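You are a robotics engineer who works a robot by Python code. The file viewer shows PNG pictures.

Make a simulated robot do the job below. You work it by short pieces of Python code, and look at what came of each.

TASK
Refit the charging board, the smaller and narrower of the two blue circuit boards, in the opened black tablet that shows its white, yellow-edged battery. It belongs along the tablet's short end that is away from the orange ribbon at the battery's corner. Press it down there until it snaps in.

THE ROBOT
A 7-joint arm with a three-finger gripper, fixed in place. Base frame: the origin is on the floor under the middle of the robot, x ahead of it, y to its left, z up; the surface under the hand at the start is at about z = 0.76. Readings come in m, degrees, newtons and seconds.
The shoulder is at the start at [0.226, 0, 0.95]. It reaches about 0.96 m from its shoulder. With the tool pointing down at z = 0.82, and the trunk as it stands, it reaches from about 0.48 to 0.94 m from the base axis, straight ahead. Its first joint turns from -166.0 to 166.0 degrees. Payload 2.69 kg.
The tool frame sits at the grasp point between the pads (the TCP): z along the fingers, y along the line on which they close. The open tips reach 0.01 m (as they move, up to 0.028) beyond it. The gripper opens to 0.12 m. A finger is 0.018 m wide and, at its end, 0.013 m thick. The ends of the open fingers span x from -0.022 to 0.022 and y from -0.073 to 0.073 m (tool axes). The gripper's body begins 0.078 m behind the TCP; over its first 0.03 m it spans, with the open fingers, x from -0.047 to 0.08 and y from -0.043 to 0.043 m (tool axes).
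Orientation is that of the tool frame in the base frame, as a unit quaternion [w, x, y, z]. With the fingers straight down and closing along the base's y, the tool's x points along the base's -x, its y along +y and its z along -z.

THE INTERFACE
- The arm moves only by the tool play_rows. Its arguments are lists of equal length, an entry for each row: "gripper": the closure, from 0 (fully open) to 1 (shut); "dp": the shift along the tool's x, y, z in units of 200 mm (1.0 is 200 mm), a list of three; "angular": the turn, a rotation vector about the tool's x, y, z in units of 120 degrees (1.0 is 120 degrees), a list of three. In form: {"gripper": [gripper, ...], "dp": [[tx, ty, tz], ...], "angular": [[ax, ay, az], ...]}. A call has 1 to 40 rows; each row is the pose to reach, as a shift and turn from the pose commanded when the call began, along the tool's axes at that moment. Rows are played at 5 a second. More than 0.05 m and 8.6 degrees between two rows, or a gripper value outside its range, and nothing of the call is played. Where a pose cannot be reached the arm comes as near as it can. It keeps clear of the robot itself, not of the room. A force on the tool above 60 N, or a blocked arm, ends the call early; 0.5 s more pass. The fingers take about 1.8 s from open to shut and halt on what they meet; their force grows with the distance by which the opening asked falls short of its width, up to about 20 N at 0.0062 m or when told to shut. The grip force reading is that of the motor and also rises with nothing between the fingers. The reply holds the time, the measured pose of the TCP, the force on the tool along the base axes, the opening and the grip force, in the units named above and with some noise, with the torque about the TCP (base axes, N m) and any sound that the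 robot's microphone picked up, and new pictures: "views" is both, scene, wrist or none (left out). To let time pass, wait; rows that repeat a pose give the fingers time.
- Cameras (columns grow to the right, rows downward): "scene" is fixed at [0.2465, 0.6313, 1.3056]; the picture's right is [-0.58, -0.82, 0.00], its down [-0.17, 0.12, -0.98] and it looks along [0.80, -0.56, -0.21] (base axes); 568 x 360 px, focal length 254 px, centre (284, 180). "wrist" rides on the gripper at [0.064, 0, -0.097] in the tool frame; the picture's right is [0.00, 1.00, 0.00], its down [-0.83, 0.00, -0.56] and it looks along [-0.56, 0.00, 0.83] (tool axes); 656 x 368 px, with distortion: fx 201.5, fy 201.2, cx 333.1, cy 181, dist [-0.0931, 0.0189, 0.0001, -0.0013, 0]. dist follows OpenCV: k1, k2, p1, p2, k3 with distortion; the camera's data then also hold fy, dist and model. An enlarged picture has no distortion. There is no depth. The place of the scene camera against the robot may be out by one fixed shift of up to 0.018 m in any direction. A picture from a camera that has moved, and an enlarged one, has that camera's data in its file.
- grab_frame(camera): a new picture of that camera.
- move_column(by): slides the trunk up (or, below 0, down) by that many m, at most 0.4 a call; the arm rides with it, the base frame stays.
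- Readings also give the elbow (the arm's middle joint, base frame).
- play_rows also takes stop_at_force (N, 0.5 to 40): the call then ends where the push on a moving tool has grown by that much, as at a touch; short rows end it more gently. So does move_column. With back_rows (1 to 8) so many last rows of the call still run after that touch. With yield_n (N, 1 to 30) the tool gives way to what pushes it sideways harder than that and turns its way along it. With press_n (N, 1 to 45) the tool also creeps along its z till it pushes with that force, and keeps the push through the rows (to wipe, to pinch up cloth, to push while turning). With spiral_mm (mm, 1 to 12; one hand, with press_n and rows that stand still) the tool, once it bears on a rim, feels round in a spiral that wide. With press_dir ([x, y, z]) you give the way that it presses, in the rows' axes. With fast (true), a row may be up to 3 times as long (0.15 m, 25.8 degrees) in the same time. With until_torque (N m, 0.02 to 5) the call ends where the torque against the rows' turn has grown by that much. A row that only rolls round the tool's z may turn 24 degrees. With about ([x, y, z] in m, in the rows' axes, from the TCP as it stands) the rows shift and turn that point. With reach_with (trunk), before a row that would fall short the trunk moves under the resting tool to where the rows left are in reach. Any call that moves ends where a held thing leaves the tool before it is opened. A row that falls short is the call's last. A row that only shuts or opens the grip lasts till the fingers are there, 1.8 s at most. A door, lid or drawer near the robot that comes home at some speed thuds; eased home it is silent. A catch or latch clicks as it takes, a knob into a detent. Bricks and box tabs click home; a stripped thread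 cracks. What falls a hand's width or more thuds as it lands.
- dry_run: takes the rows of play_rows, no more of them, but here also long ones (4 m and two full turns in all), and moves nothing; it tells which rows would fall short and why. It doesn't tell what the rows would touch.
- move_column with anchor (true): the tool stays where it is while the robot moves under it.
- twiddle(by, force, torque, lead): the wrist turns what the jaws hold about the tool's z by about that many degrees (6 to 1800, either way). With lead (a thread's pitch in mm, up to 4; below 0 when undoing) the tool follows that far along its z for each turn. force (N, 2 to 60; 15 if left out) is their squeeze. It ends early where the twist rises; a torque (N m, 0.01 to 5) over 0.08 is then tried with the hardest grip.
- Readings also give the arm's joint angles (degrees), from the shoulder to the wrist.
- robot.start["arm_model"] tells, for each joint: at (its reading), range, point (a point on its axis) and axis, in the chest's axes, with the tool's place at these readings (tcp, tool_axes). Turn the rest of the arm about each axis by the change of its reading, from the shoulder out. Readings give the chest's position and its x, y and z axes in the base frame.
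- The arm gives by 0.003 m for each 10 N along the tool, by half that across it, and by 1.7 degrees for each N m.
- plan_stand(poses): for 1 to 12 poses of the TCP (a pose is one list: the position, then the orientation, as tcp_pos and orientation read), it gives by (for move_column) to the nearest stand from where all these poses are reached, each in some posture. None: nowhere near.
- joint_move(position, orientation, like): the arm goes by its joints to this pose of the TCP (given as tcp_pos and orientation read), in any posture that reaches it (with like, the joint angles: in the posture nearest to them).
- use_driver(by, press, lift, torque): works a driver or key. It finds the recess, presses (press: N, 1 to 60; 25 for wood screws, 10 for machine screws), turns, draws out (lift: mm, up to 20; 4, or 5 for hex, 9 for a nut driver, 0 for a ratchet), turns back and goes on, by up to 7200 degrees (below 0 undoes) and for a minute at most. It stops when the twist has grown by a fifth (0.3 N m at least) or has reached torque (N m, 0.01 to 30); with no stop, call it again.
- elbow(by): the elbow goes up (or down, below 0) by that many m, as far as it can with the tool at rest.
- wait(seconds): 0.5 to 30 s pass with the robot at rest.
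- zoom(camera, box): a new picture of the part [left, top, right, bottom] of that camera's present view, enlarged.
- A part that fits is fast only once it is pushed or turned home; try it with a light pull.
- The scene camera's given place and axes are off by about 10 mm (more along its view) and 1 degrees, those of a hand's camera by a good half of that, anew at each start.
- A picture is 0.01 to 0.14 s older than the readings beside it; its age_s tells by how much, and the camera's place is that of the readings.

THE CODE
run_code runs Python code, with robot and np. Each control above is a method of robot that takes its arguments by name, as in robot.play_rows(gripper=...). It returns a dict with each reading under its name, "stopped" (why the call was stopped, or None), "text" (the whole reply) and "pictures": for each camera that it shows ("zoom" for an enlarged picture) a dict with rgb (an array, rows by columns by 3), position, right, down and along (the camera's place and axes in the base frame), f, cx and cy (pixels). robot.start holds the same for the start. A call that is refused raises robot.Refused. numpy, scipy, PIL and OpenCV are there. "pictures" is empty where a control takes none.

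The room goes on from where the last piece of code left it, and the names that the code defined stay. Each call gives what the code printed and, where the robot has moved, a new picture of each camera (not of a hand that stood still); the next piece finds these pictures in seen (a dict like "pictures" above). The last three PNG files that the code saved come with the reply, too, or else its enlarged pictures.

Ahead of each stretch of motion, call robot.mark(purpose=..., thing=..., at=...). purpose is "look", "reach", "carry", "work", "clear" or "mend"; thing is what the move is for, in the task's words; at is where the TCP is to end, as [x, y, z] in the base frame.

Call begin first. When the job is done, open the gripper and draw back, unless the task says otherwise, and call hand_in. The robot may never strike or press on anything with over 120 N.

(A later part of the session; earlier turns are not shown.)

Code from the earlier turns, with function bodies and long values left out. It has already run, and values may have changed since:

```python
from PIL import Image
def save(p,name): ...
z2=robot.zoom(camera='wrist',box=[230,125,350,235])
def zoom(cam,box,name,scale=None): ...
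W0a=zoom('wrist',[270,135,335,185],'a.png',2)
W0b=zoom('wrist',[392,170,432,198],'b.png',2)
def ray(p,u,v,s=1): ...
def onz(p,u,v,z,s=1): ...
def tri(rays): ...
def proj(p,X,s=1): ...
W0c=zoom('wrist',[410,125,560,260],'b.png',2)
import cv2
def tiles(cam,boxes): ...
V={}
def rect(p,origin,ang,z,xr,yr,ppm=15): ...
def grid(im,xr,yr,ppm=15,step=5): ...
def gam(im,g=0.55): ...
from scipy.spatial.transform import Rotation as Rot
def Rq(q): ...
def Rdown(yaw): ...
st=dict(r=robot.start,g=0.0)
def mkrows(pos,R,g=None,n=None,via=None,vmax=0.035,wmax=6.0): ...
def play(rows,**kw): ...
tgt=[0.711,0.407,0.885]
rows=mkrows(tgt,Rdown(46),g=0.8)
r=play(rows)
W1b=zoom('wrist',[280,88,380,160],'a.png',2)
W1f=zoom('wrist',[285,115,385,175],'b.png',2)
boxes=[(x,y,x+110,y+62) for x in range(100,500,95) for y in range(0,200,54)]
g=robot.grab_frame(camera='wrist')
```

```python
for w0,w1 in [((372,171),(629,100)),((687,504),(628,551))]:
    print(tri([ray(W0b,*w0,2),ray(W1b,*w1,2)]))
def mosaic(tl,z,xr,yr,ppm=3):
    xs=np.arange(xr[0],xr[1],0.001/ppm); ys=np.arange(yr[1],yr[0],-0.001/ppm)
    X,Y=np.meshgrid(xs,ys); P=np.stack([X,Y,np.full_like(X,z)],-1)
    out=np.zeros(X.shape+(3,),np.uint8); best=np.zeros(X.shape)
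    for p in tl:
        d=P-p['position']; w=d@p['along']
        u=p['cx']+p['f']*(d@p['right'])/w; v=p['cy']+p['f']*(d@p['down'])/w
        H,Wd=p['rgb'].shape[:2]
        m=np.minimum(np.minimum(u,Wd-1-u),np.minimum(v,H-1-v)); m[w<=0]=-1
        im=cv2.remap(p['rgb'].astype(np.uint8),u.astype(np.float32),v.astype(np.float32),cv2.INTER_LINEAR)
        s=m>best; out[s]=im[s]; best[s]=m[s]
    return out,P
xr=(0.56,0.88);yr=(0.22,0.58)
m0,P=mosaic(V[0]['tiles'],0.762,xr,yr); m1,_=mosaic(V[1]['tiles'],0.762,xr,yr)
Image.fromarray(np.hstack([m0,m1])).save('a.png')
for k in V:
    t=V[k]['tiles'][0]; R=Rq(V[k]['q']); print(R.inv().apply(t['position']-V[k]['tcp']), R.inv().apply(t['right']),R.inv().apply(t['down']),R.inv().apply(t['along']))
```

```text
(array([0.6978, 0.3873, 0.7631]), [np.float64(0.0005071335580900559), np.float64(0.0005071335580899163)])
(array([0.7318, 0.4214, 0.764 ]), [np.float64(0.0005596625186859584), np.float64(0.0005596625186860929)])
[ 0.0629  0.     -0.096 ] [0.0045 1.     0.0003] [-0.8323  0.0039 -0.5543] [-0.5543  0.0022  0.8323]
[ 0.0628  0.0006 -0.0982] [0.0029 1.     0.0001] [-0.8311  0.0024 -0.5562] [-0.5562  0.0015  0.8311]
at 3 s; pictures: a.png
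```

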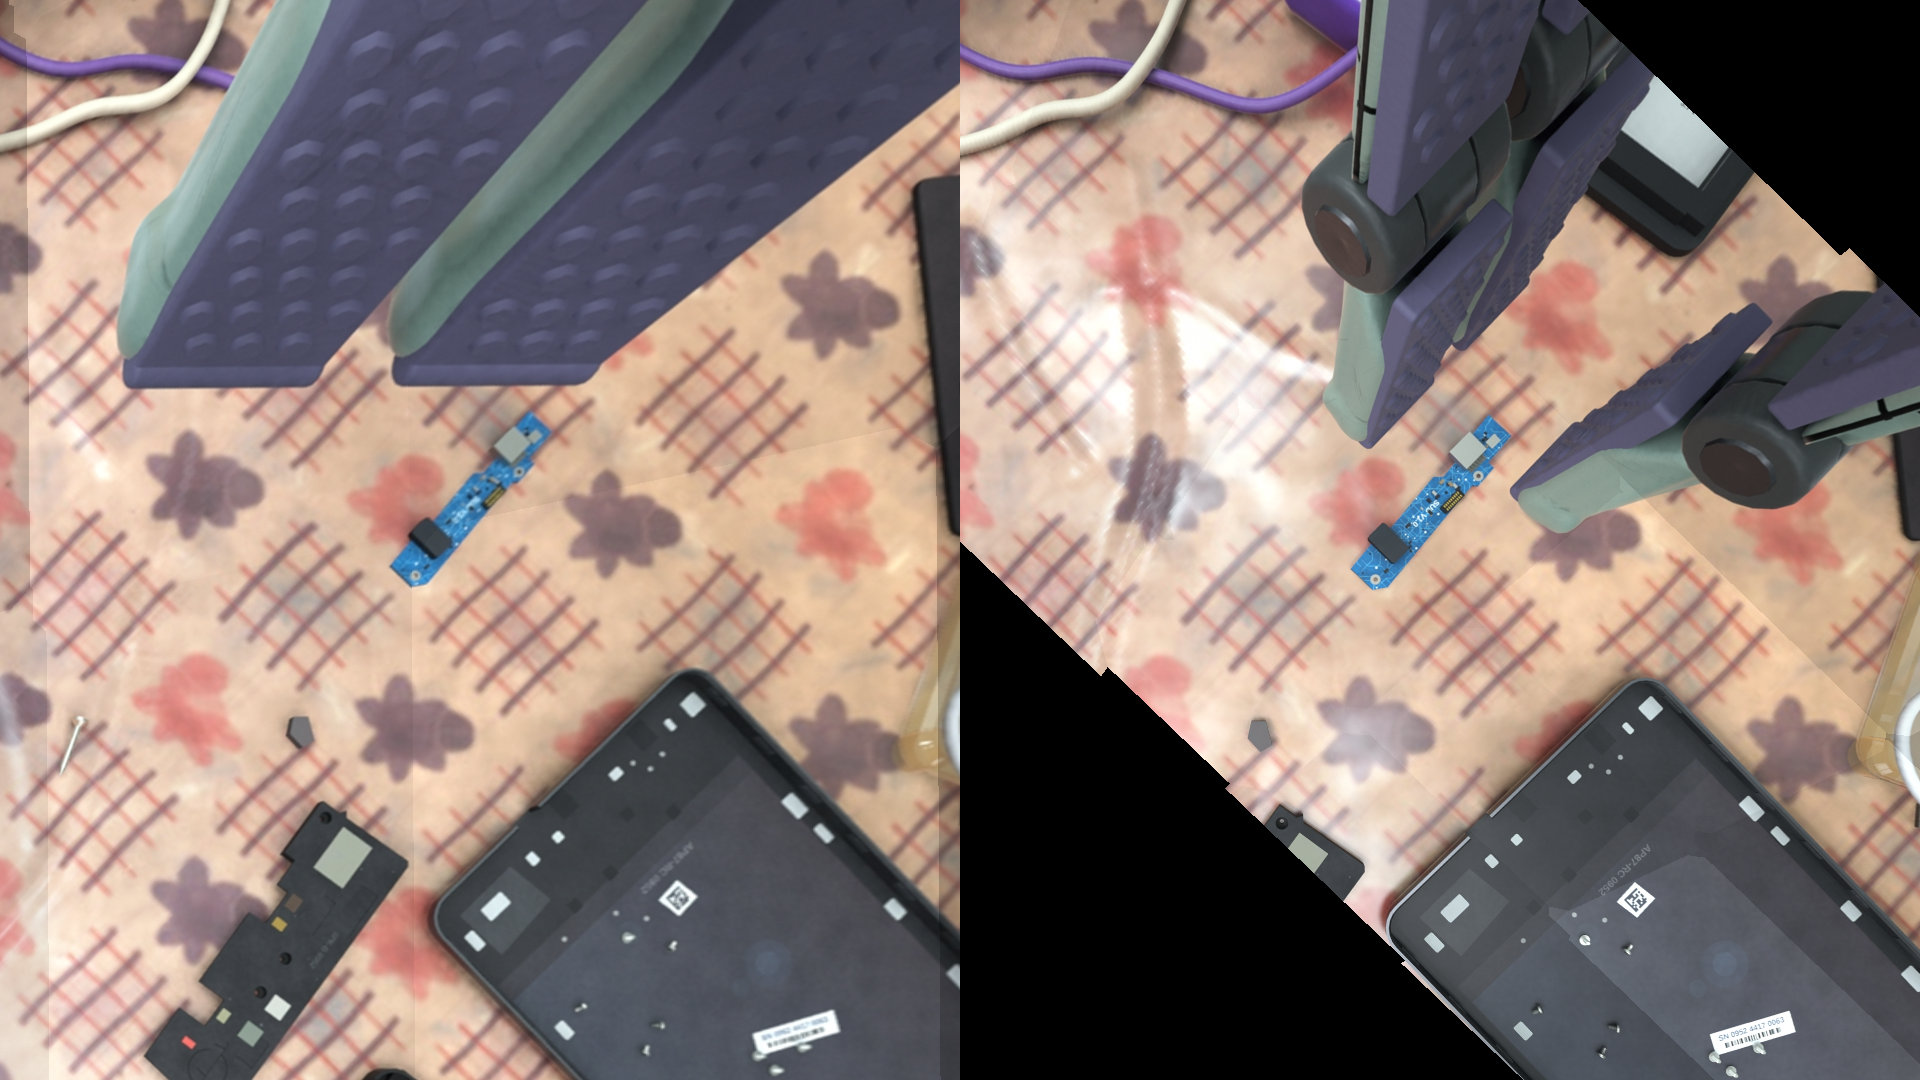

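```python
from scipy.optimize import least_squares
def Rc(p):
    M=np.stack([p['right'],p['down'],p['along']],1); return Rot.from_matrix(M)
ch=np.array(robot.start['chest axes']); Rt0=Rot.from_matrix((np.array(robot.start['arm_model']['tool_axes'])@ch).T)
Rtc=Rt0.inv()*Rc(V[0]['tiles'][0]); ttc=np.array([0.0638,0.0002,-0.0968])
print(Rtc.as_matrix().T)
def toolpose(p):
    R=Rc(p)*Rtc.inv(); return p['position']-R.apply(ttc),R
def clothmask(m):
    f=m.astype(float); k=((f[...,0]>f[...,2]+4)&(f[...,0]>f[...,1]+8)&(f[...,0]>110)).astype(np.uint8)
    return k
def match(ta,tb,z,xr,yr,ppm=3,half=24,sr=14,step=30,thr=0.88):
    ma,P=mosaic(ta,z,xr,yr,ppm); mb,_=mosaic(tb,z,xr,yr,ppm)
    def hp(m):
        g=m[...,1].astype(np.float32); return cv2.GaussianBlur(g,(0,0),1.2)-cv2.GaussianBlur(g,(0,0),6)
    ga,gb=hp(ma),hp(mb); ka,kb=clothmask(ma),clothmask(mb); out=[]
    for i in range(half+sr,ga.shape[0]-half-sr,step):
        for j in range(half+sr,ga.shape[1]-half-sr,step):
            sl=np.s_[i-half-5:i+half+6,j-half-5:j+half+6]
            if ka[sl].mean()<0.985 or kb[sl].mean()<0.985: continue
            T=ga[i-half:i+half+1,j-half:j+half+1]
            gy,gx=np.gradient(T); ev=np.linalg.eigvalsh([[np.mean(gx*gx),np.mean(gx*gy)],[np.mean(gx*gy),np.mean(gy*gy)]])
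            if ev[0]<1.5: continue
            res=cv2.matchTemplate(gb[i-half-sr:i+half+sr+1,j-half-sr:j+half+sr+1],T,cv2.TM_CCOEFF_NORMED)
            _,mx,_,(a,b)=cv2.minMaxLoc(res)
            if mx<thr or a in(0,2*sr) or b in (0,2*sr): continue
            da=0.5*(res[b,a-1]-res[b,a+1])/(res[b,a-1]-2*mx+res[b,a+1]); db=0.5*(res[b-1,a]-res[b+1,a])/(res[b-1,a]-2*mx+res[b+1,a])
            Pa=P[i,j]; Pb=Pa+np.array([(a+da-sr),-(b+db-sr),0])*0.001/ppm
            out.append((Pa,Pb))
    out=np.array(out); pa,pb=ta[0],tb[0]
    return dict(pa=pa,pb=pb,da=Rc(pa).inv().apply(out[:,0]-pa['position']),db=Rc(pb).inv().apply(out[:,1]-pb['position']),raw=out)
M=[match(V[0]['tiles'],V[1]['tiles'],0.762,(0.5,0.92),(0.2,0.62))]
print(len(M[0]['da']))
def campose(p,x):
    t,R=toolpose(p); return t+R.apply(ttc+x[:3]), R*Rot.from_rotvec(x[3:6])*Rtc
def resid(x,prior=True):
    rs=[]
    for m in M:
        Q=[]
        for p,d in((m['pa'],m['da']),(m['pb'],m['db'])):
            o,R=campose(p,x); D=R.apply(d); Q.append(o+D*((x[6]-o[2])/D[:,2])[:,None])
        rs.append(((Q[0]-Q[1])[:,:2]/0.0002).ravel())
    if prior: rs+= [x[:3]/0.005,x[3:6]/0.01]
    return np.concatenate(rs)
s=least_squares(resid,np.r_[np.zeros(6),0.762],loss='soft_l1',x_scale=0.001)
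X=s.x; print(X[:3]*1000,np.degrees(X[3:6]),X[6],np.std(resid(X,False))*0.2, np.sqrt(np.diag(np.linalg.inv(s.jac.T@s.jac)))*1000)
```

```text
[[ 0.0055  1.      0.0009]
 [-0.8312  0.0051 -0.5559]
 [-0.5559  0.0023  0.8312]]
130
[-0.6204  3.0376  0.0196] [0.2716 0.2147 0.1387] 0.761324321281847 0.07729043341308756 [2.6668 0.5499 4.9999 0.4114 0.3305 8.8032 5.0031]
at 3 s; pictures: none, as the robot has not moved
```

```python
W1L=zoom('wrist',[295,138,340,180],'a.png',2)
W1R=zoom('wrist',[335,120,380,165],'b.png',2)
def toolray(p,u,v,s=2,x=None):
    x=X if x is None else x
    o,d=ray(p,u,v,s); dc=Rc(p).inv().apply(d)
    return ttc+x[:3],(Rot.from_rotvec(x[3:6])*Rtc).apply(dc)
def wray(p,u,v,s=2,x=None):
    o,d=toolray(p,u,v,s,x); t,R=toolpose(p); return t+R.apply(o),R.apply(d)
def hit(od,z): o,d=od; return o+d*(z-o[2])/d[2]
for uv in [(449,375),(462,645),(425,354),(909,140),(935,122),(891,435),(882,580),(905,564),(875,745)]:
    print(uv,hit(toolray(W1f,*uv),0.027)*1000,hit(toolray(W1f,*uv,x=np.zeros(7)),0.027)*1000)
```

```text
a.png {'f': 1775.5, 'cx': 466.3, 'cy': 381.8} (373, 656, 3)
b.png {'f': 1637.3, 'cx': 126.5, 'cy': 503.2} (373, 656, 3)
(449, 375) [ 9.841  -7.1437 27.    ] [ 9.8984 -9.4788 27.    ]
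(462, 645) [-6.8701 -7.0269 27.    ] [-6.8718 -9.3264 27.    ]
(425, 354) [11.0433 -8.3882 27.    ] [ 11.1037 -10.727   27.    ]
(909, 140) [22.8292 16.8426 27.    ] [22.9415 14.5168 27.    ]
(935, 122) [23.7635 18.1029 27.    ] [23.8798 15.7777 27.    ]
(891, 435) [ 6.4555 16.9307 27.    ] [ 6.5079 14.652  27.    ]
(882, 580) [-2.4909 16.9703 27.    ] [-2.4781 14.7172 27.    ]
(905, 564) [-1.464  18.2089 27.    ] [-1.4464 15.9569 27.    ]
(875, 745) [-13.5054  17.2108  27.    ] [-13.5482  14.9901  27.    ]
at 3 s; pictures: a.png, b.png
```

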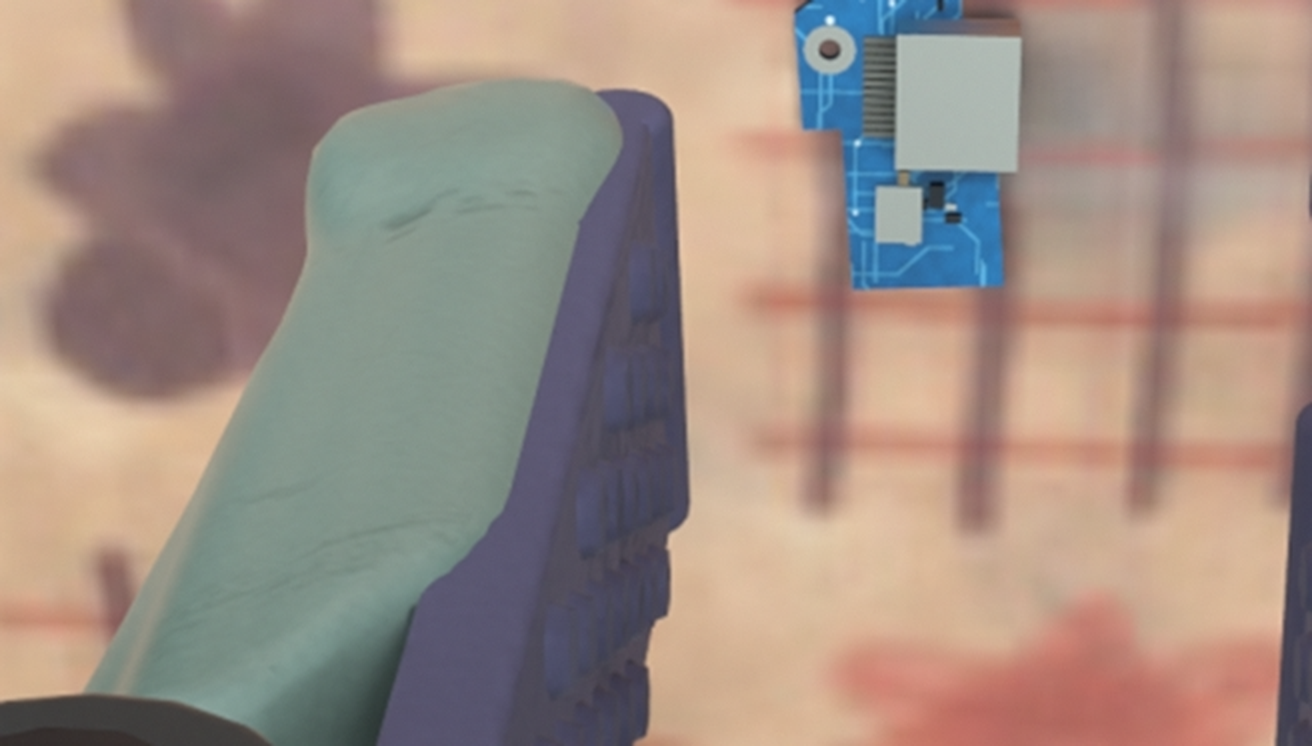

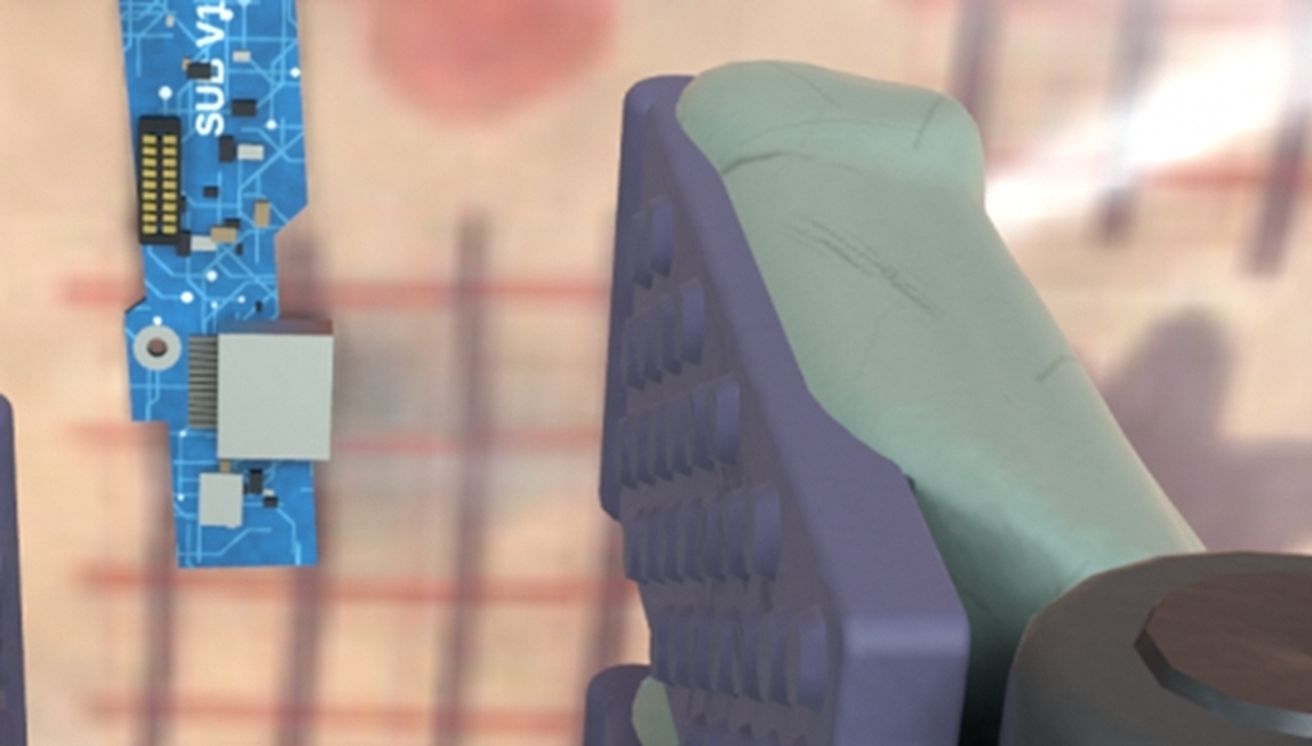

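```python
Wz2=z2['pictures']['zoom']
for p,uv,s_ in [(W0c,(384,92),2),(W0c,(343,213),2),(W0c,(324,282),2),(W0c,(291,383),2),(Wz2,(157,109),1),(Wz2,(178,184),1)]:
    print(uv,hit(toolray(p,*uv,s=s_),0.009)*1000,hit(toolray(p,*uv,s=s_,x=np.zeros(7)),0.009)*1000)
FC=[(W0c,(384,92),2,0.009,(0.021,0.06)),(W0c,(343,213),2,0.009,(0.005,0.06)),(W0c,(324,282),2,0.009,(-0.005,0.06)),(W0c,(291,383),2,0.009,(-0.021,0.06)),(Wz2,(157,109),1,0.009,(0.008,-0.06)),(Wz2,(178,184),1,0.009,(-0.008,-0.06)),
 (W1f,(449,375),2,0.027,(0.008,-0.012)),(W1f,(462,645),2,0.027,(-0.008,-0.012)),(W1f,(909,140),2,0.027,(0.021,0.012)),(W1f,(891,435),2,0.027,(0.005,0.012)),(W1f,(882,580),2,0.027,(-0.005,0.012))]
def vid(p):
    return min(V,key=lambda k:np.linalg.norm(V[k]['tiles'][0]['position']-p['position']))
def campose(p,x):
    t,R=toolpose(p); k=vid(p); e=x[7+6*k:13+6*k]
    if len(e)==6: t=t+e[:3]; R=Rot.from_rotvec(e[3:])*R
    return t+R.apply(ttc+x[:3]), R*Rot.from_rotvec(x[3:6])*Rtc
def resid2(x):
    rs=[resid(x)]
    for p,uv,s_,z,xy in FC: rs.append((hit(toolray(p,*uv,s=s_,x=x),z)[:2]-xy)/0.0005)
    e=x[7:].reshape(-1,6); rs+=[(e[:,:3]/0.0007).ravel(),(e[:,3:]/0.002).ravel()]
    return np.concatenate(rs)
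def fit():
    global X
    s=least_squares(resid2,np.r_[np.zeros(6),0.762,np.zeros(6*len(V))],loss='soft_l1',x_scale=0.001)
    X=s.x; print(X[:3]*1000,np.degrees(X[3:6]),X[6],np.std(resid(X,False))*0.2, np.sqrt(np.diag(np.linalg.inv(s.jac.T@s.jac)))[:7]*1000); print(X[7:].reshape(-1,6)*1000)
fit()
for p,uv,s_,z,xy in FC: print(hit(toolray(p,*uv,s=s_),z)*1000,xy)
def wray(p,u,v,s=2):
    o,d=ray(p,u,v,s); dc=Rc(p).inv().apply(d); o,R=campose(p,X); return o,R.apply(dc)
for w0,w1 in [((372,171),(629,100)),((687,504),(628,551))]:
    print(tri([wray(W0b,*w0,2),wray(W1b,*w1,2)]))
print(toolpose(W1b)[0],toolpose(W1b)[1].as_matrix())
```

```text
(384, 92) [22.5094 63.8152  9.    ] [22.7025 61.6444  9.    ]
(343, 213) [ 7.3092 63.5905  9.    ] [ 7.4055 61.4882  9.    ]
(324, 282) [-2.4374 63.9937  9.    ] [-2.4121 61.9395  9.    ]
(291, 383) [-18.4157  63.9602   9.    ] [-18.5214  61.9796   9.    ]
(157, 109) [  9.8951 -53.6689   9.    ] [ 10.0064 -56.0498   9.    ]
(178, 184) [ -6.0238 -53.8239   9.    ] [ -5.9444 -56.1978   9.    ]
[-1.3159 -1.8245 -1.9914] [0.2907 0.1339 0.2485] 0.7601915640132734 0.0660430181718829 [0.3447 0.3525 0.3985 1.7169 1.8331 2.93   1.4698]
[[ 0.1705  0.405   0.5374  0.8429 -0.7781 -0.156 ]
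 [-0.1705 -0.405  -0.5374 -1.7595 -0.2656  0.4648]]
[20.7556 60.0103  9.    ] (0.021, 0.06)
[ 5.2499 59.7643  9.    ] (0.005, 0.06)
[-4.6971 60.1643  9.    ] (-0.005, 0.06)
[-21.008   60.1122   9.    ] (-0.021, 0.06)
[  8.0964 -59.8053   9.    ] (0.008, -0.06)
[ -8.1544 -60.0069   9.    ] (-0.008, -0.06)
[  8.0866 -12.3277  27.    ] (0.008, -0.012)
[ -8.9207 -12.2435  27.    ] (-0.008, -0.012)
[21.2564 12.0861 27.    ] (0.021, 0.012)
[ 4.5985 12.1465 27.    ] (0.005, 0.012)
[-4.5056 12.1707 27.    ] (-0.005, 0.012)
(array([0.7013, 0.385 , 0.7612]), [np.float64(1.6194723774836635e-05), np.float64(1.619472377481197e-05)])
(array([0.7359, 0.4196, 0.7615]), [np.float64(2.257520376299459e-05), np.float64(2.2575203762787496e-05)])
[0.7103 0.4062 0.8846] [[-0.6959 -0.7181 -0.0064]
 [-0.7181  0.6959  0.0048]
 [ 0.001   0.0079 -1.    ]]
at 3 s; pictures: none, as the robot has not moved
```

```python
def corr(p):
    o,R=campose(p,X); m=R.as_matrix(); q=dict(p); q.update(position=o,right=m[:,0],down=m[:,1],along=m[:,2]); return q
h1=hit(wray(W1b,629,100),0.7612);h2=hit(wray(W1b,628,551),0.7612)
ang=np.degrees(np.arctan2(*(h2-h1)[1::-1]));print(h1,h2,ang,np.linalg.norm(h2-h1))
xr=(-12,70);yr=(-10,18)
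Image.fromarray(np.vstack([grid(rect(corr(W1b),h1,ang,z,xr,yr),xr,yr) for z in (0.7612,0.7642)]+[grid(rect(corr(W0b),h1,ang,0.7642,xr,yr),xr,yr)])).save('a.png')
A=hit(wray(W0a,440,247),0.762);B=hit(wray(W0a,734,439),0.762);print(A,B,np.linalg.norm(A-B),np.degrees(np.arctan2(*(B-A)[1::-1])))
```

```text
[0.7013 0.385  0.7612] [0.736  0.4197 0.7612] 44.939947652160726 0.04911030076503542
[0.6408 0.1368 0.762 ] [0.6711 0.1757 0.762 ] 0.04932410541019514 52.101162873436564
at 3 s; pictures: a.png
```

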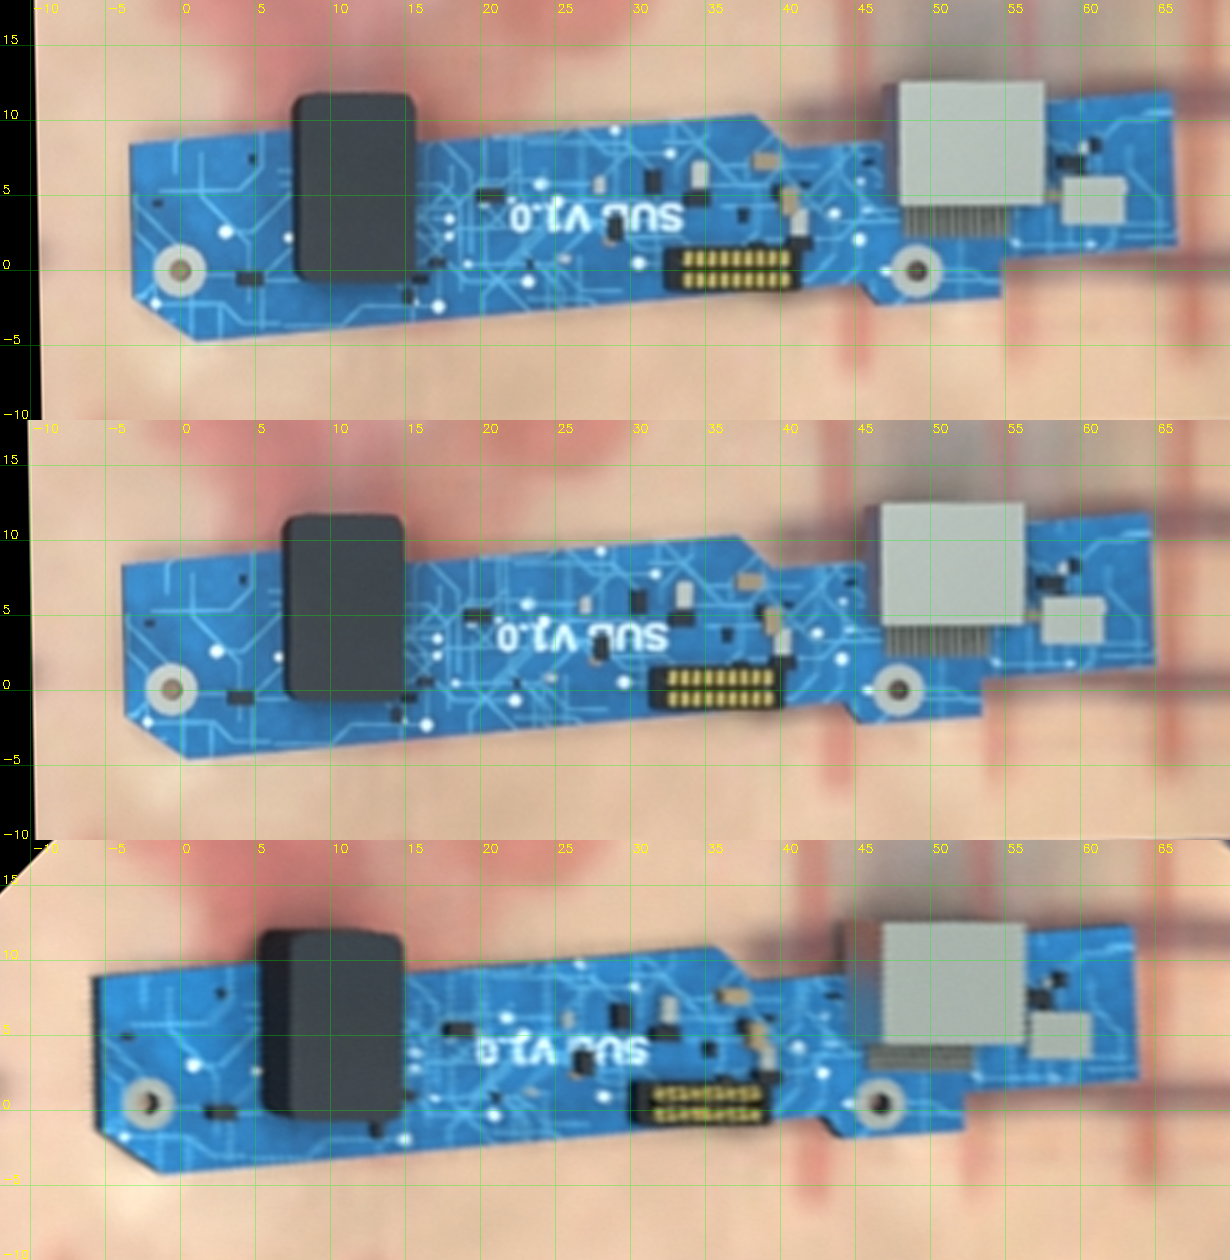

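```python
def sync(p=None):
    p=p or robot.zoom(camera='wrist',box=[280,100,380,180])['pictures']['zoom']
    t,R=toolpose(p); q=R.as_quat(); st['r']=dict(st['r']); st['r']['tcp_pos']=t; st['r']['orientation']=[q[3],q[0],q[1],q[2]]; return t,R
def axes(a):
    a=np.radians(a); return np.array([np.cos(a),np.sin(a),0]),np.array([-np.sin(a),np.cos(a),0])
ex,ey=axes(ang)
G=h1+0.031*ex+0.0048*ey; print(G)
sync()
tgt=[G[0],G[1],0.797]
robot.mark(purpose='reach',thing='charging board',at=[G[0],G[1],0.788])
r=play(mkrows(tgt,Rdown(46.1),g=0.825,n=7))
t,R=sync(); print(t,R.as_matrix())
W2=zoom('wrist',[280,100,380,200],'a.png',2)
S2=zoom('scene',[222,322,278,358],'b.png',2)
V[2]=dict(tiles=tiles('wrist',boxes))
```

```text
[0.7198 0.4103 0.7612]
time_s: 4.7
tcp_pos: [0.7218, 0.4103, 0.796]
orientation: [-0.001, -0.39, 0.921, -0.003]
ft_force: [0.8, 1.0, 0.0]
ft_torque: [-0.02, -0.01, -0.01]
finger_gap: 0.0211
grasp_force: 0.1
joint angles: [-7.8, 97.3, -88.0, 63.6, -84.5, 95.4, -154.2]
elbow: [0.5767, 0.0834, 0.9956]
joints allow a turn about the tool's z of: [330.0, -10.0]
trunk travel left (down, up): [-0.527, 0.086]
chest position: [0.1264, 0.0001, 0.9488]
chest axes: [[1.0, 0.0, 0.0], [0.0, 1.0, 0.0], [0.0, 0.0, 1.0]]
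[0.7211 0.4101 0.7958] [[-0.6969 -0.7172  0.001 ]
 [-0.7172  0.6969 -0.0069]
 [ 0.0043 -0.0056 -1.    ]]
a.png {'f': 737.0, 'cx': 339.3, 'cy': 302.9} (373, 656, 3)
b.png {'f': 2541.9, 'cx': 624.0, 'cy': -1420.0} (360, 568, 3)
at 5 s; pictures: scene, wrist, a.png, b.png
```

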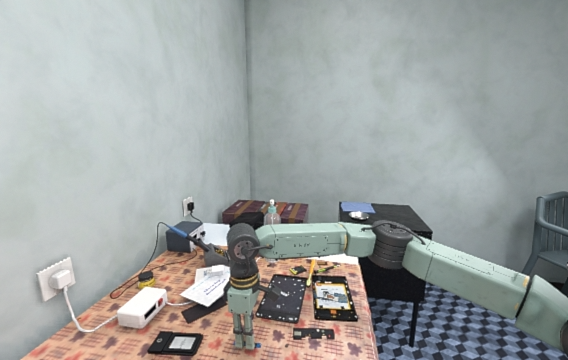

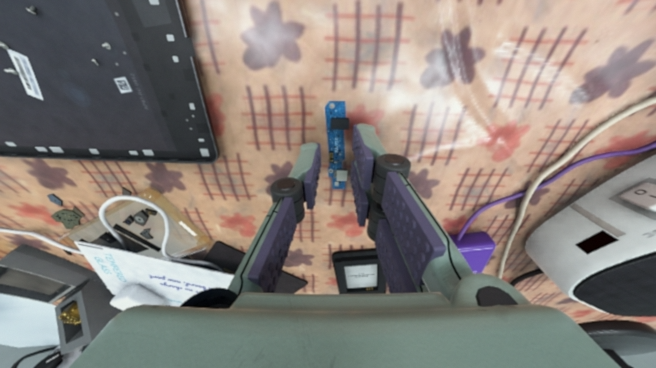

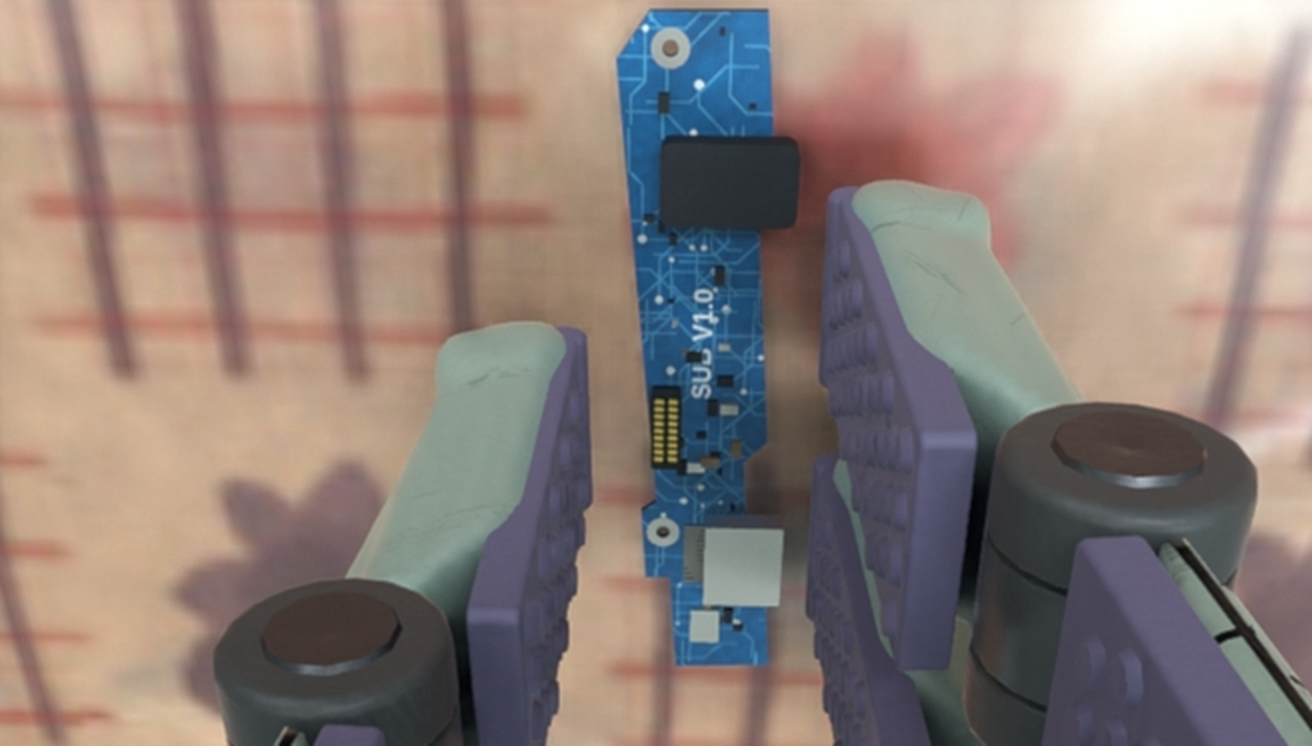

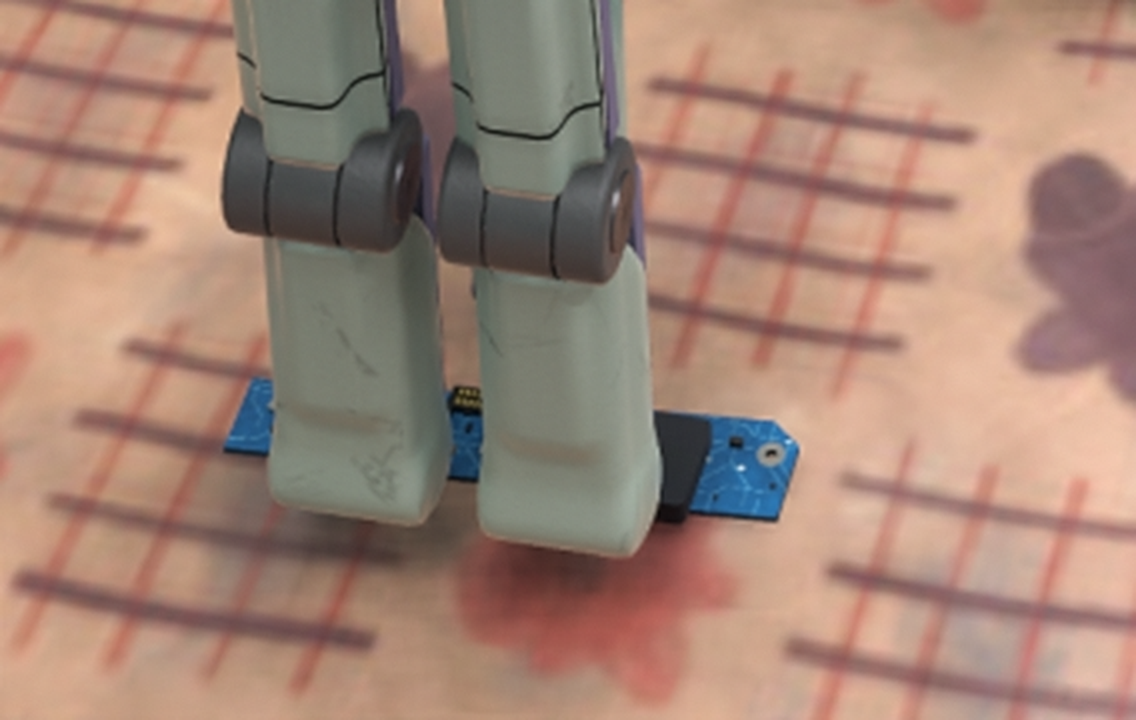

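```python
M.append(match(V[1]['tiles'],V[2]['tiles'],0.762,(0.55,0.92),(0.22,0.62)))
M.append(match(V[0]['tiles'],V[2]['tiles'],0.762,(0.55,0.92),(0.22,0.62)))
print([len(m['da']) for m in M]); fit()
for w0,w1,w2 in [((372,171),(629,100),(670,48)),((687,504),(628,551),(662,532))]:
    print(tri([wray(W0b,*w0,2),wray(W1b,*w1,2),wray(W2,*w2,2)]))
def wray_nom(p,u,v,s=2):
    o,d=toolray(p,u,v,s); t,R=toolpose(p); return t+R.apply(o),R.apply(d)
h1=hit(wray_nom(W2,670,48),X[6]+0.001);h2=hit(wray_nom(W2,662,532),X[6]+0.001)
ang=np.degrees(np.arctan2(*(h2-h1)[1::-1]));print(h1,h2,ang,np.linalg.norm(h2-h1))
ex,ey=axes(ang); G=h1+0.031*ex+0.0048*ey; print(G,t)
```

```text
[130, 84, 60]
[-1.3408 -1.9311 -2.0029] [0.2597 0.145  0.2221] 0.7594355879922261 0.07458799297799142 [0.3222 0.2986 0.3912 1.3414 1.4902 2.6702 0.9948]
[[ 0.0544  0.3177  0.3019  0.2849 -0.7491 -0.695 ]
 [-0.0624 -0.3678 -1.0362 -1.9359 -0.599  -0.1276]
 [ 0.0079  0.0363  0.3359  0.4137  0.678   1.3931]]
(array([0.7014, 0.385 , 0.7604]), [np.float64(4.179752010552928e-06), np.float64(3.0116269234854518e-05), np.float64(2.7710685273437436e-05)])
(array([0.7362, 0.4197, 0.7606]), [np.float64(3.098161827102858e-05), np.float64(6.623203033562979e-05), np.float64(9.132285339346414e-05)])
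[0.7013 0.3849 0.7604] [0.7362 0.4194 0.7604] 44.73282653220306 0.04907306257464504
[0.72   0.4101 0.7604] [0.7211 0.4101 0.7958]
at 5 s; pictures: none, as the robot has not moved
```

```python
Rg=Rdown(46.0)*Rot.from_rotvec([-0.008,0,0]); print(Rg.as_matrix())
r=play(mkrows([G[0]+0.0003,G[1],0.7845],Rg,n=9),stop_at_force=3)
print(r['stopped'])
t,R=sync(); print(t,R.as_matrix())
W3=zoom('wrist',[280,95,380,200],'a.png',2)
S3=zoom('scene',[222,322,278,358],'b.png',2)
```

```text
[[-0.6947 -0.7193 -0.0058]
 [-0.7193  0.6946  0.0056]
 [ 0.      0.008  -1.    ]]
time_s: 6.7
tcp_pos: [0.7206, 0.4108, 0.7879]
orientation: [0.001, -0.393, 0.919, 0.002]
ft_force: [0.1, 1.0, 2.2]
ft_torque: [-0.03, -0.02, -0.04]
finger_gap: 0.0211
grasp_force: 0.2
joint angles: [-7.1, 96.6, -88.0, 64.7, -84.8, 94.3, -154.3]
elbow: [0.5769, 0.0762, 0.9922]
joints allow a turn about the tool's z of: [330.0, -10.0]
trunk travel left (down, up): [-0.526, 0.087]
chest position: [0.1264, 0.0001, 0.9487]
chest axes: [[1.0, 0.0, 0.0], [0.0, 1.0, 0.0], [0.0, 0.0, 1.0]]
stopped in row 8: the force on the tool changed by as much as was asked; the commanded pose now lies on the row's line, as far along as the tool got
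stopped in row 8: the force on the tool changed by as much as was asked; the commanded pose now lies on the row's line, as far along as the tool got
[0.7205 0.4098 0.7875] [[-0.6905 -0.7233 -0.0001]
 [-0.7233  0.6905  0.0056]
 [-0.004   0.0039 -1.    ]]
a.png {'f': 700.5, 'cx': 338.8, 'cy': 306.4} (373, 656, 3)
b.png {'f': 2541.9, 'cx': 624.0, 'cy': -1420.0} (360, 568, 3)
at 7 s; pictures: scene, wrist, a.png, b.png
```

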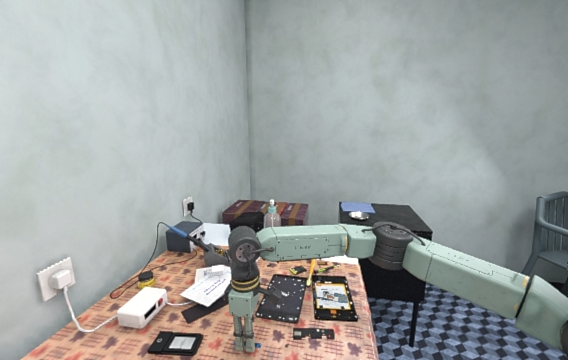

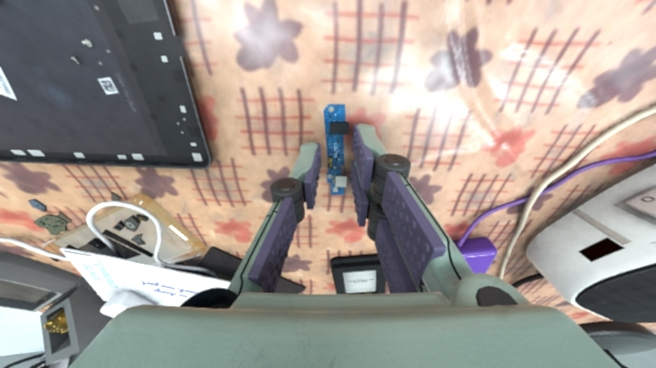

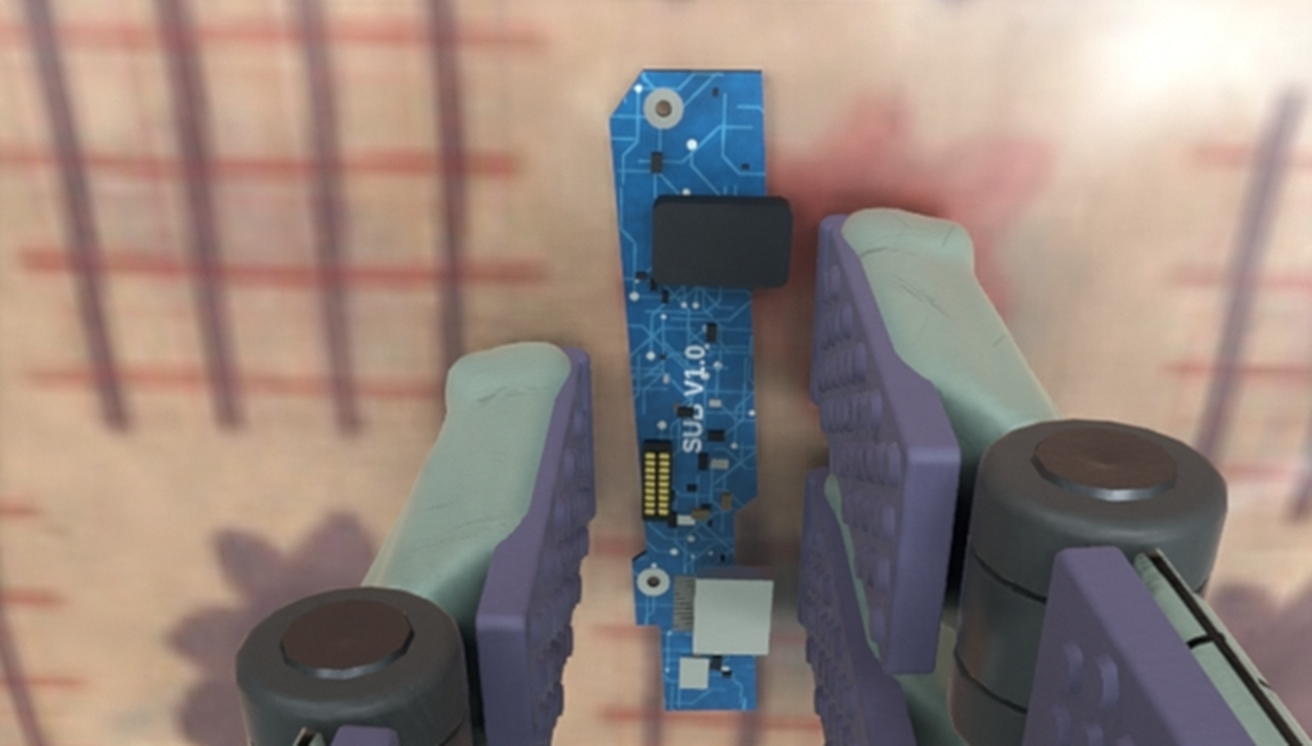

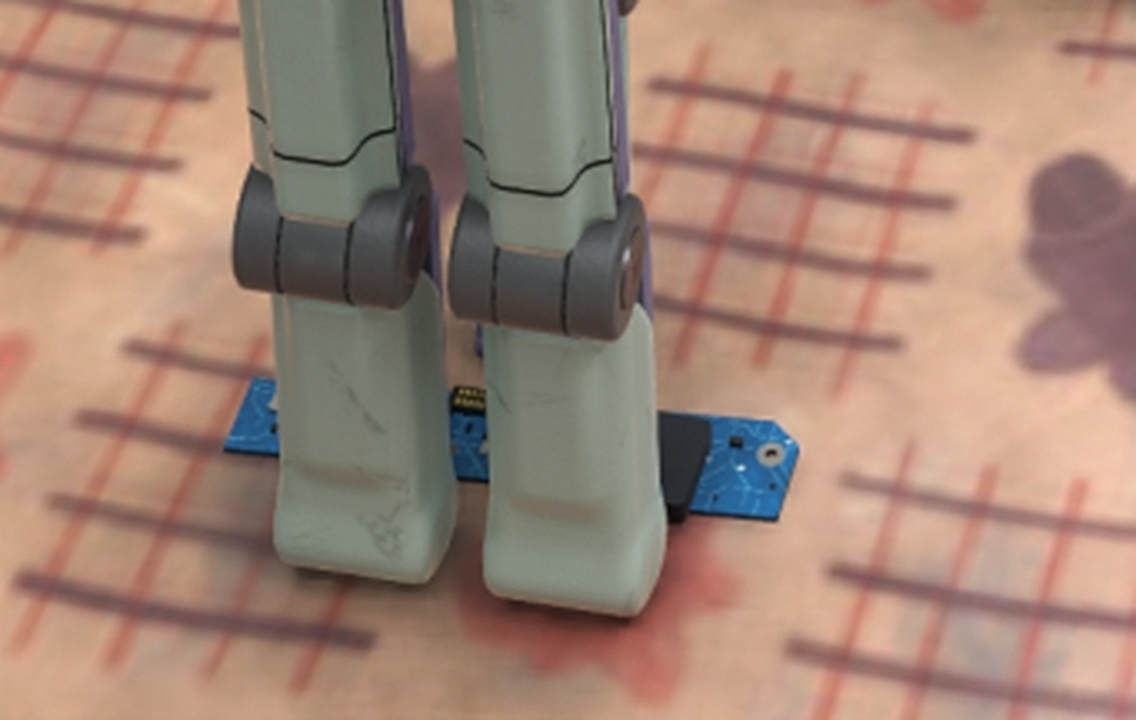

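```python
def still(gs): return dict(gripper=list(gs),dp=[[0,0,0]]*len(gs),angular=[[0,0,0]]*len(gs))
r=play(still([0.865,0.905,0.905]))
t,R=sync(); print(t,R.as_matrix())
W4=zoom('wrist',[280,95,380,200],'a.png',2)
W4b=zoom('wrist',[305,135,365,175],'b.png',2)
```

```text
time_s: 8.2
tcp_pos: [0.7206, 0.4107, 0.788]
orientation: [0.001, -0.393, 0.919, 0.002]
ft_force: [0.4, -0.1, -0.1]
mean force: [0.02, -0.24, 0.17]
ft_torque: [-0.02, 0.03, 0.0]
finger_gap: 0.0106
grasp_force: 0.1
joint angles: [-7.1, 96.6, -88.0, 64.7, -84.7, 94.3, -154.3]
elbow: [0.5769, 0.0762, 0.9922]
joints allow a turn about the tool's z of: [330.0, -10.0]
trunk travel left (down, up): [-0.526, 0.087]
chest position: [0.1264, 0.0001, 0.9488]
chest axes: [[1.0, 0.0, 0.0], [0.0, 1.0, 0.0], [0.0, 0.0, 1.0]]
stopped in row 3: the held thing left the tool; the commanded pose is now the measured one
[0.7205 0.4097 0.7874] [[-0.6906 -0.7233 -0.0003]
 [-0.7233  0.6905  0.0055]
 [-0.0038  0.004  -1.    ]]
a.png {'f': 700.5, 'cx': 338.8, 'cy': 306.4} (373, 656, 3)
b.png {'f': 1860.1, 'cx': 309.7, 'cy': 428.7} (373, 656, 3)
at 8 s; pictures: scene, wrist, a.png, b.png
```

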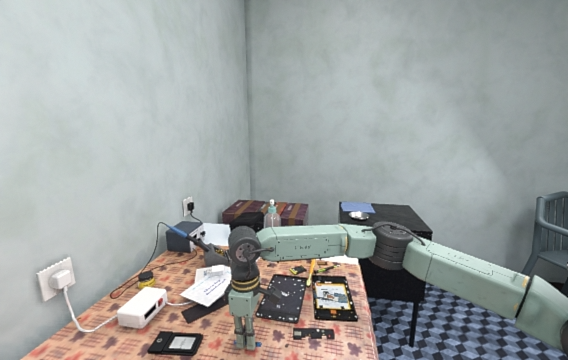

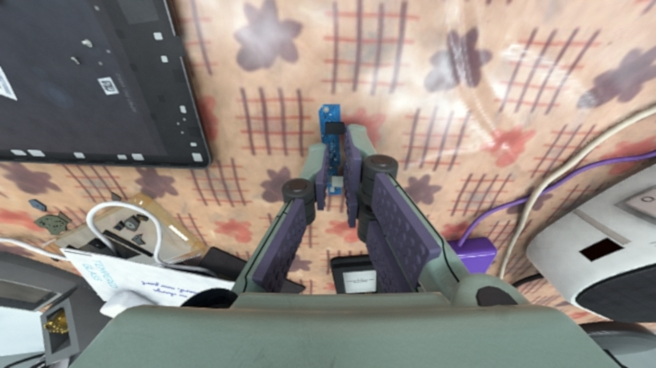

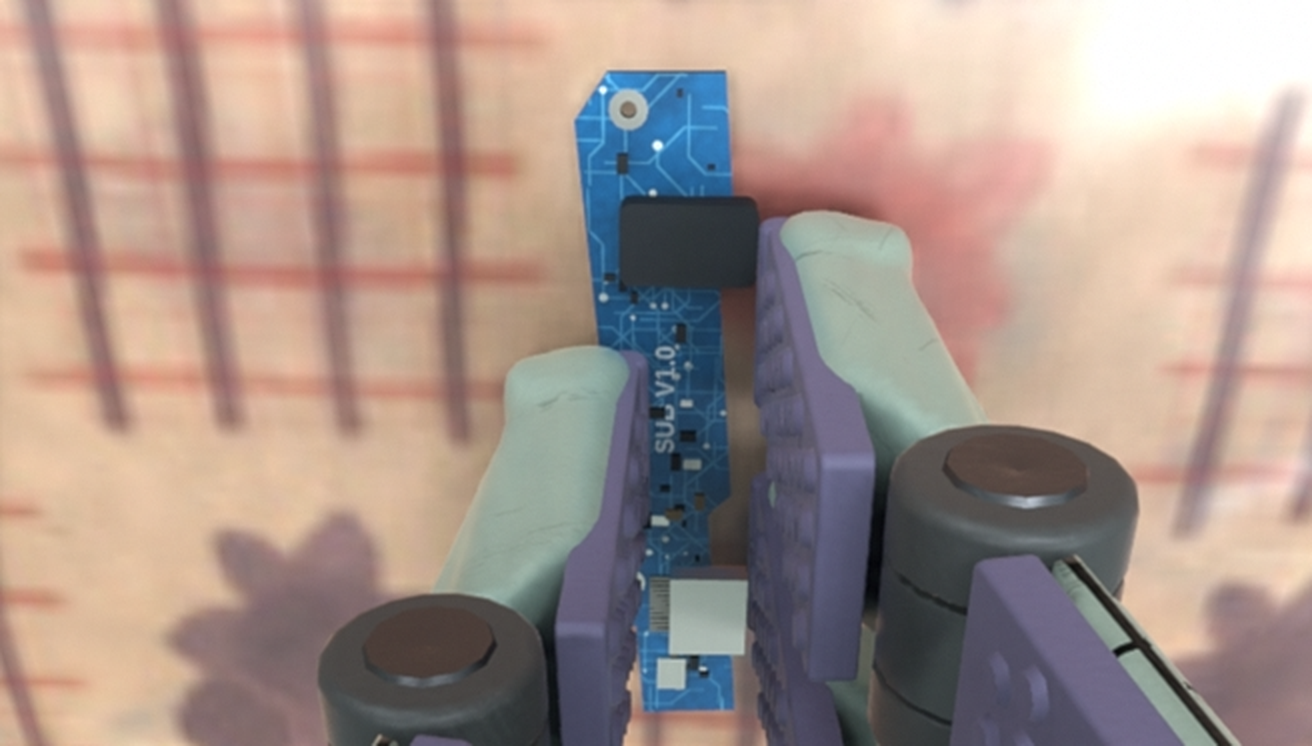

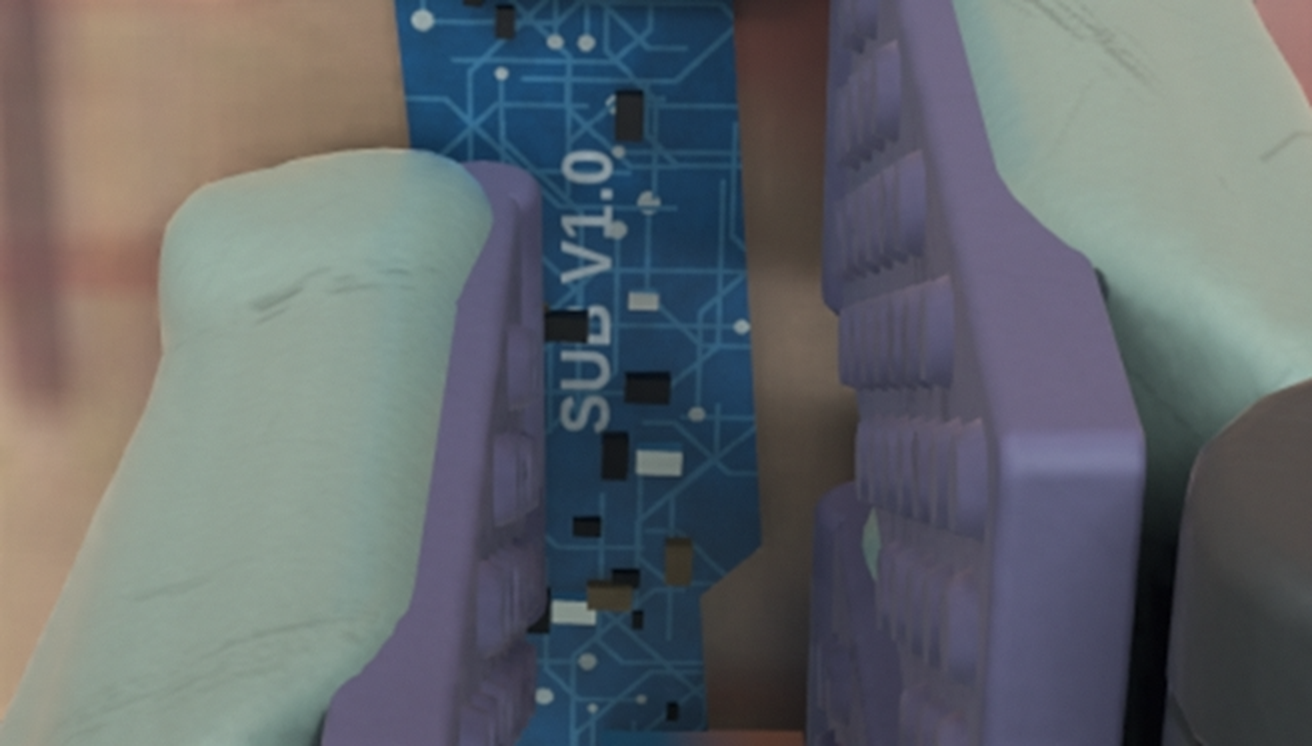

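```python
h1=hit(wray_nom(W4,628,109),X[6]+0.001)
print(h1, R.inv().apply(h1-t)*1000)
jc=hit(wray_nom(W4,689,244),X[6]+0.004); jt=R.inv().apply(jc-t); print(jt*1000)
d=np.array([jt[0]-0.0065,jt[1],-0.0014]); print(d)
end=t+R.apply(d)
robot.mark(purpose='mend',thing='charging board',at=end.tolist())
path=[[0,0,-0.0015],[0.001,0,-0.0025],[d[0]*0.35,d[1]*0.2,-0.003],[d[0]*0.75,d[1]*0.7,-0.003],[d[0],d[1],-0.0022],list(d)]
rows=dict(gripper=[0.905,0.85,0.85,0.85,0.85,0.85],dp=(np.array(path)/0.2).tolist(),angular=[[0,0,0]]*6)
r=play(rows)
t,R=sync(); print(end,t,R.as_matrix())
W5=zoom('wrist',[280,110,380,215],'a.png',2)
S5=zoom('scene',[222,322,278,358],'b.png',2)
```

```text
[0.7036 0.3825 0.7604] [31.5051 -6.7268 26.8596]
[20.5343 -1.3612 23.9222]
[ 0.014  -0.0014 -0.0014]
time_s: 9.6
tcp_pos: [0.7118, 0.3984, 0.7896]
orientation: [0.001, -0.393, 0.919, 0.002]
ft_force: [0.0, 0.6, -1.1]
ft_torque: [0.03, 0.04, -0.01]
finger_gap: 0.0183
grasp_force: 0.1
joint angles: [-4.5, 96.8, -87.6, 69.3, -84.4, 94.3, -152.3]
elbow: [0.581, 0.0615, 0.9955]
joints allow a turn about the tool's z of: [330.0, -20.0]
trunk travel left (down, up): [-0.526, 0.087]
chest position: [0.1264, 0.0001, 0.9487]
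chest axes: [[1.0, 0.0, -0.0001], [0.0, 1.0, 0.0], [0.0001, 0.0, 1.0]]
[0.7118 0.3986 0.7888] [0.7121 0.3993 0.7913] [[-0.6913 -0.7226 -0.0011]
 [-0.7226  0.6912  0.0078]
 [-0.0049  0.0062 -1.    ]]
a.png {'f': 704.2, 'cx': 338.8, 'cy': 252.8} (373, 656, 3)
b.png {'f': 2541.9, 'cx': 624.0, 'cy': -1420.0} (360, 568, 3)
at 10 s; pictures: scene, wrist, a.png, b.png
```

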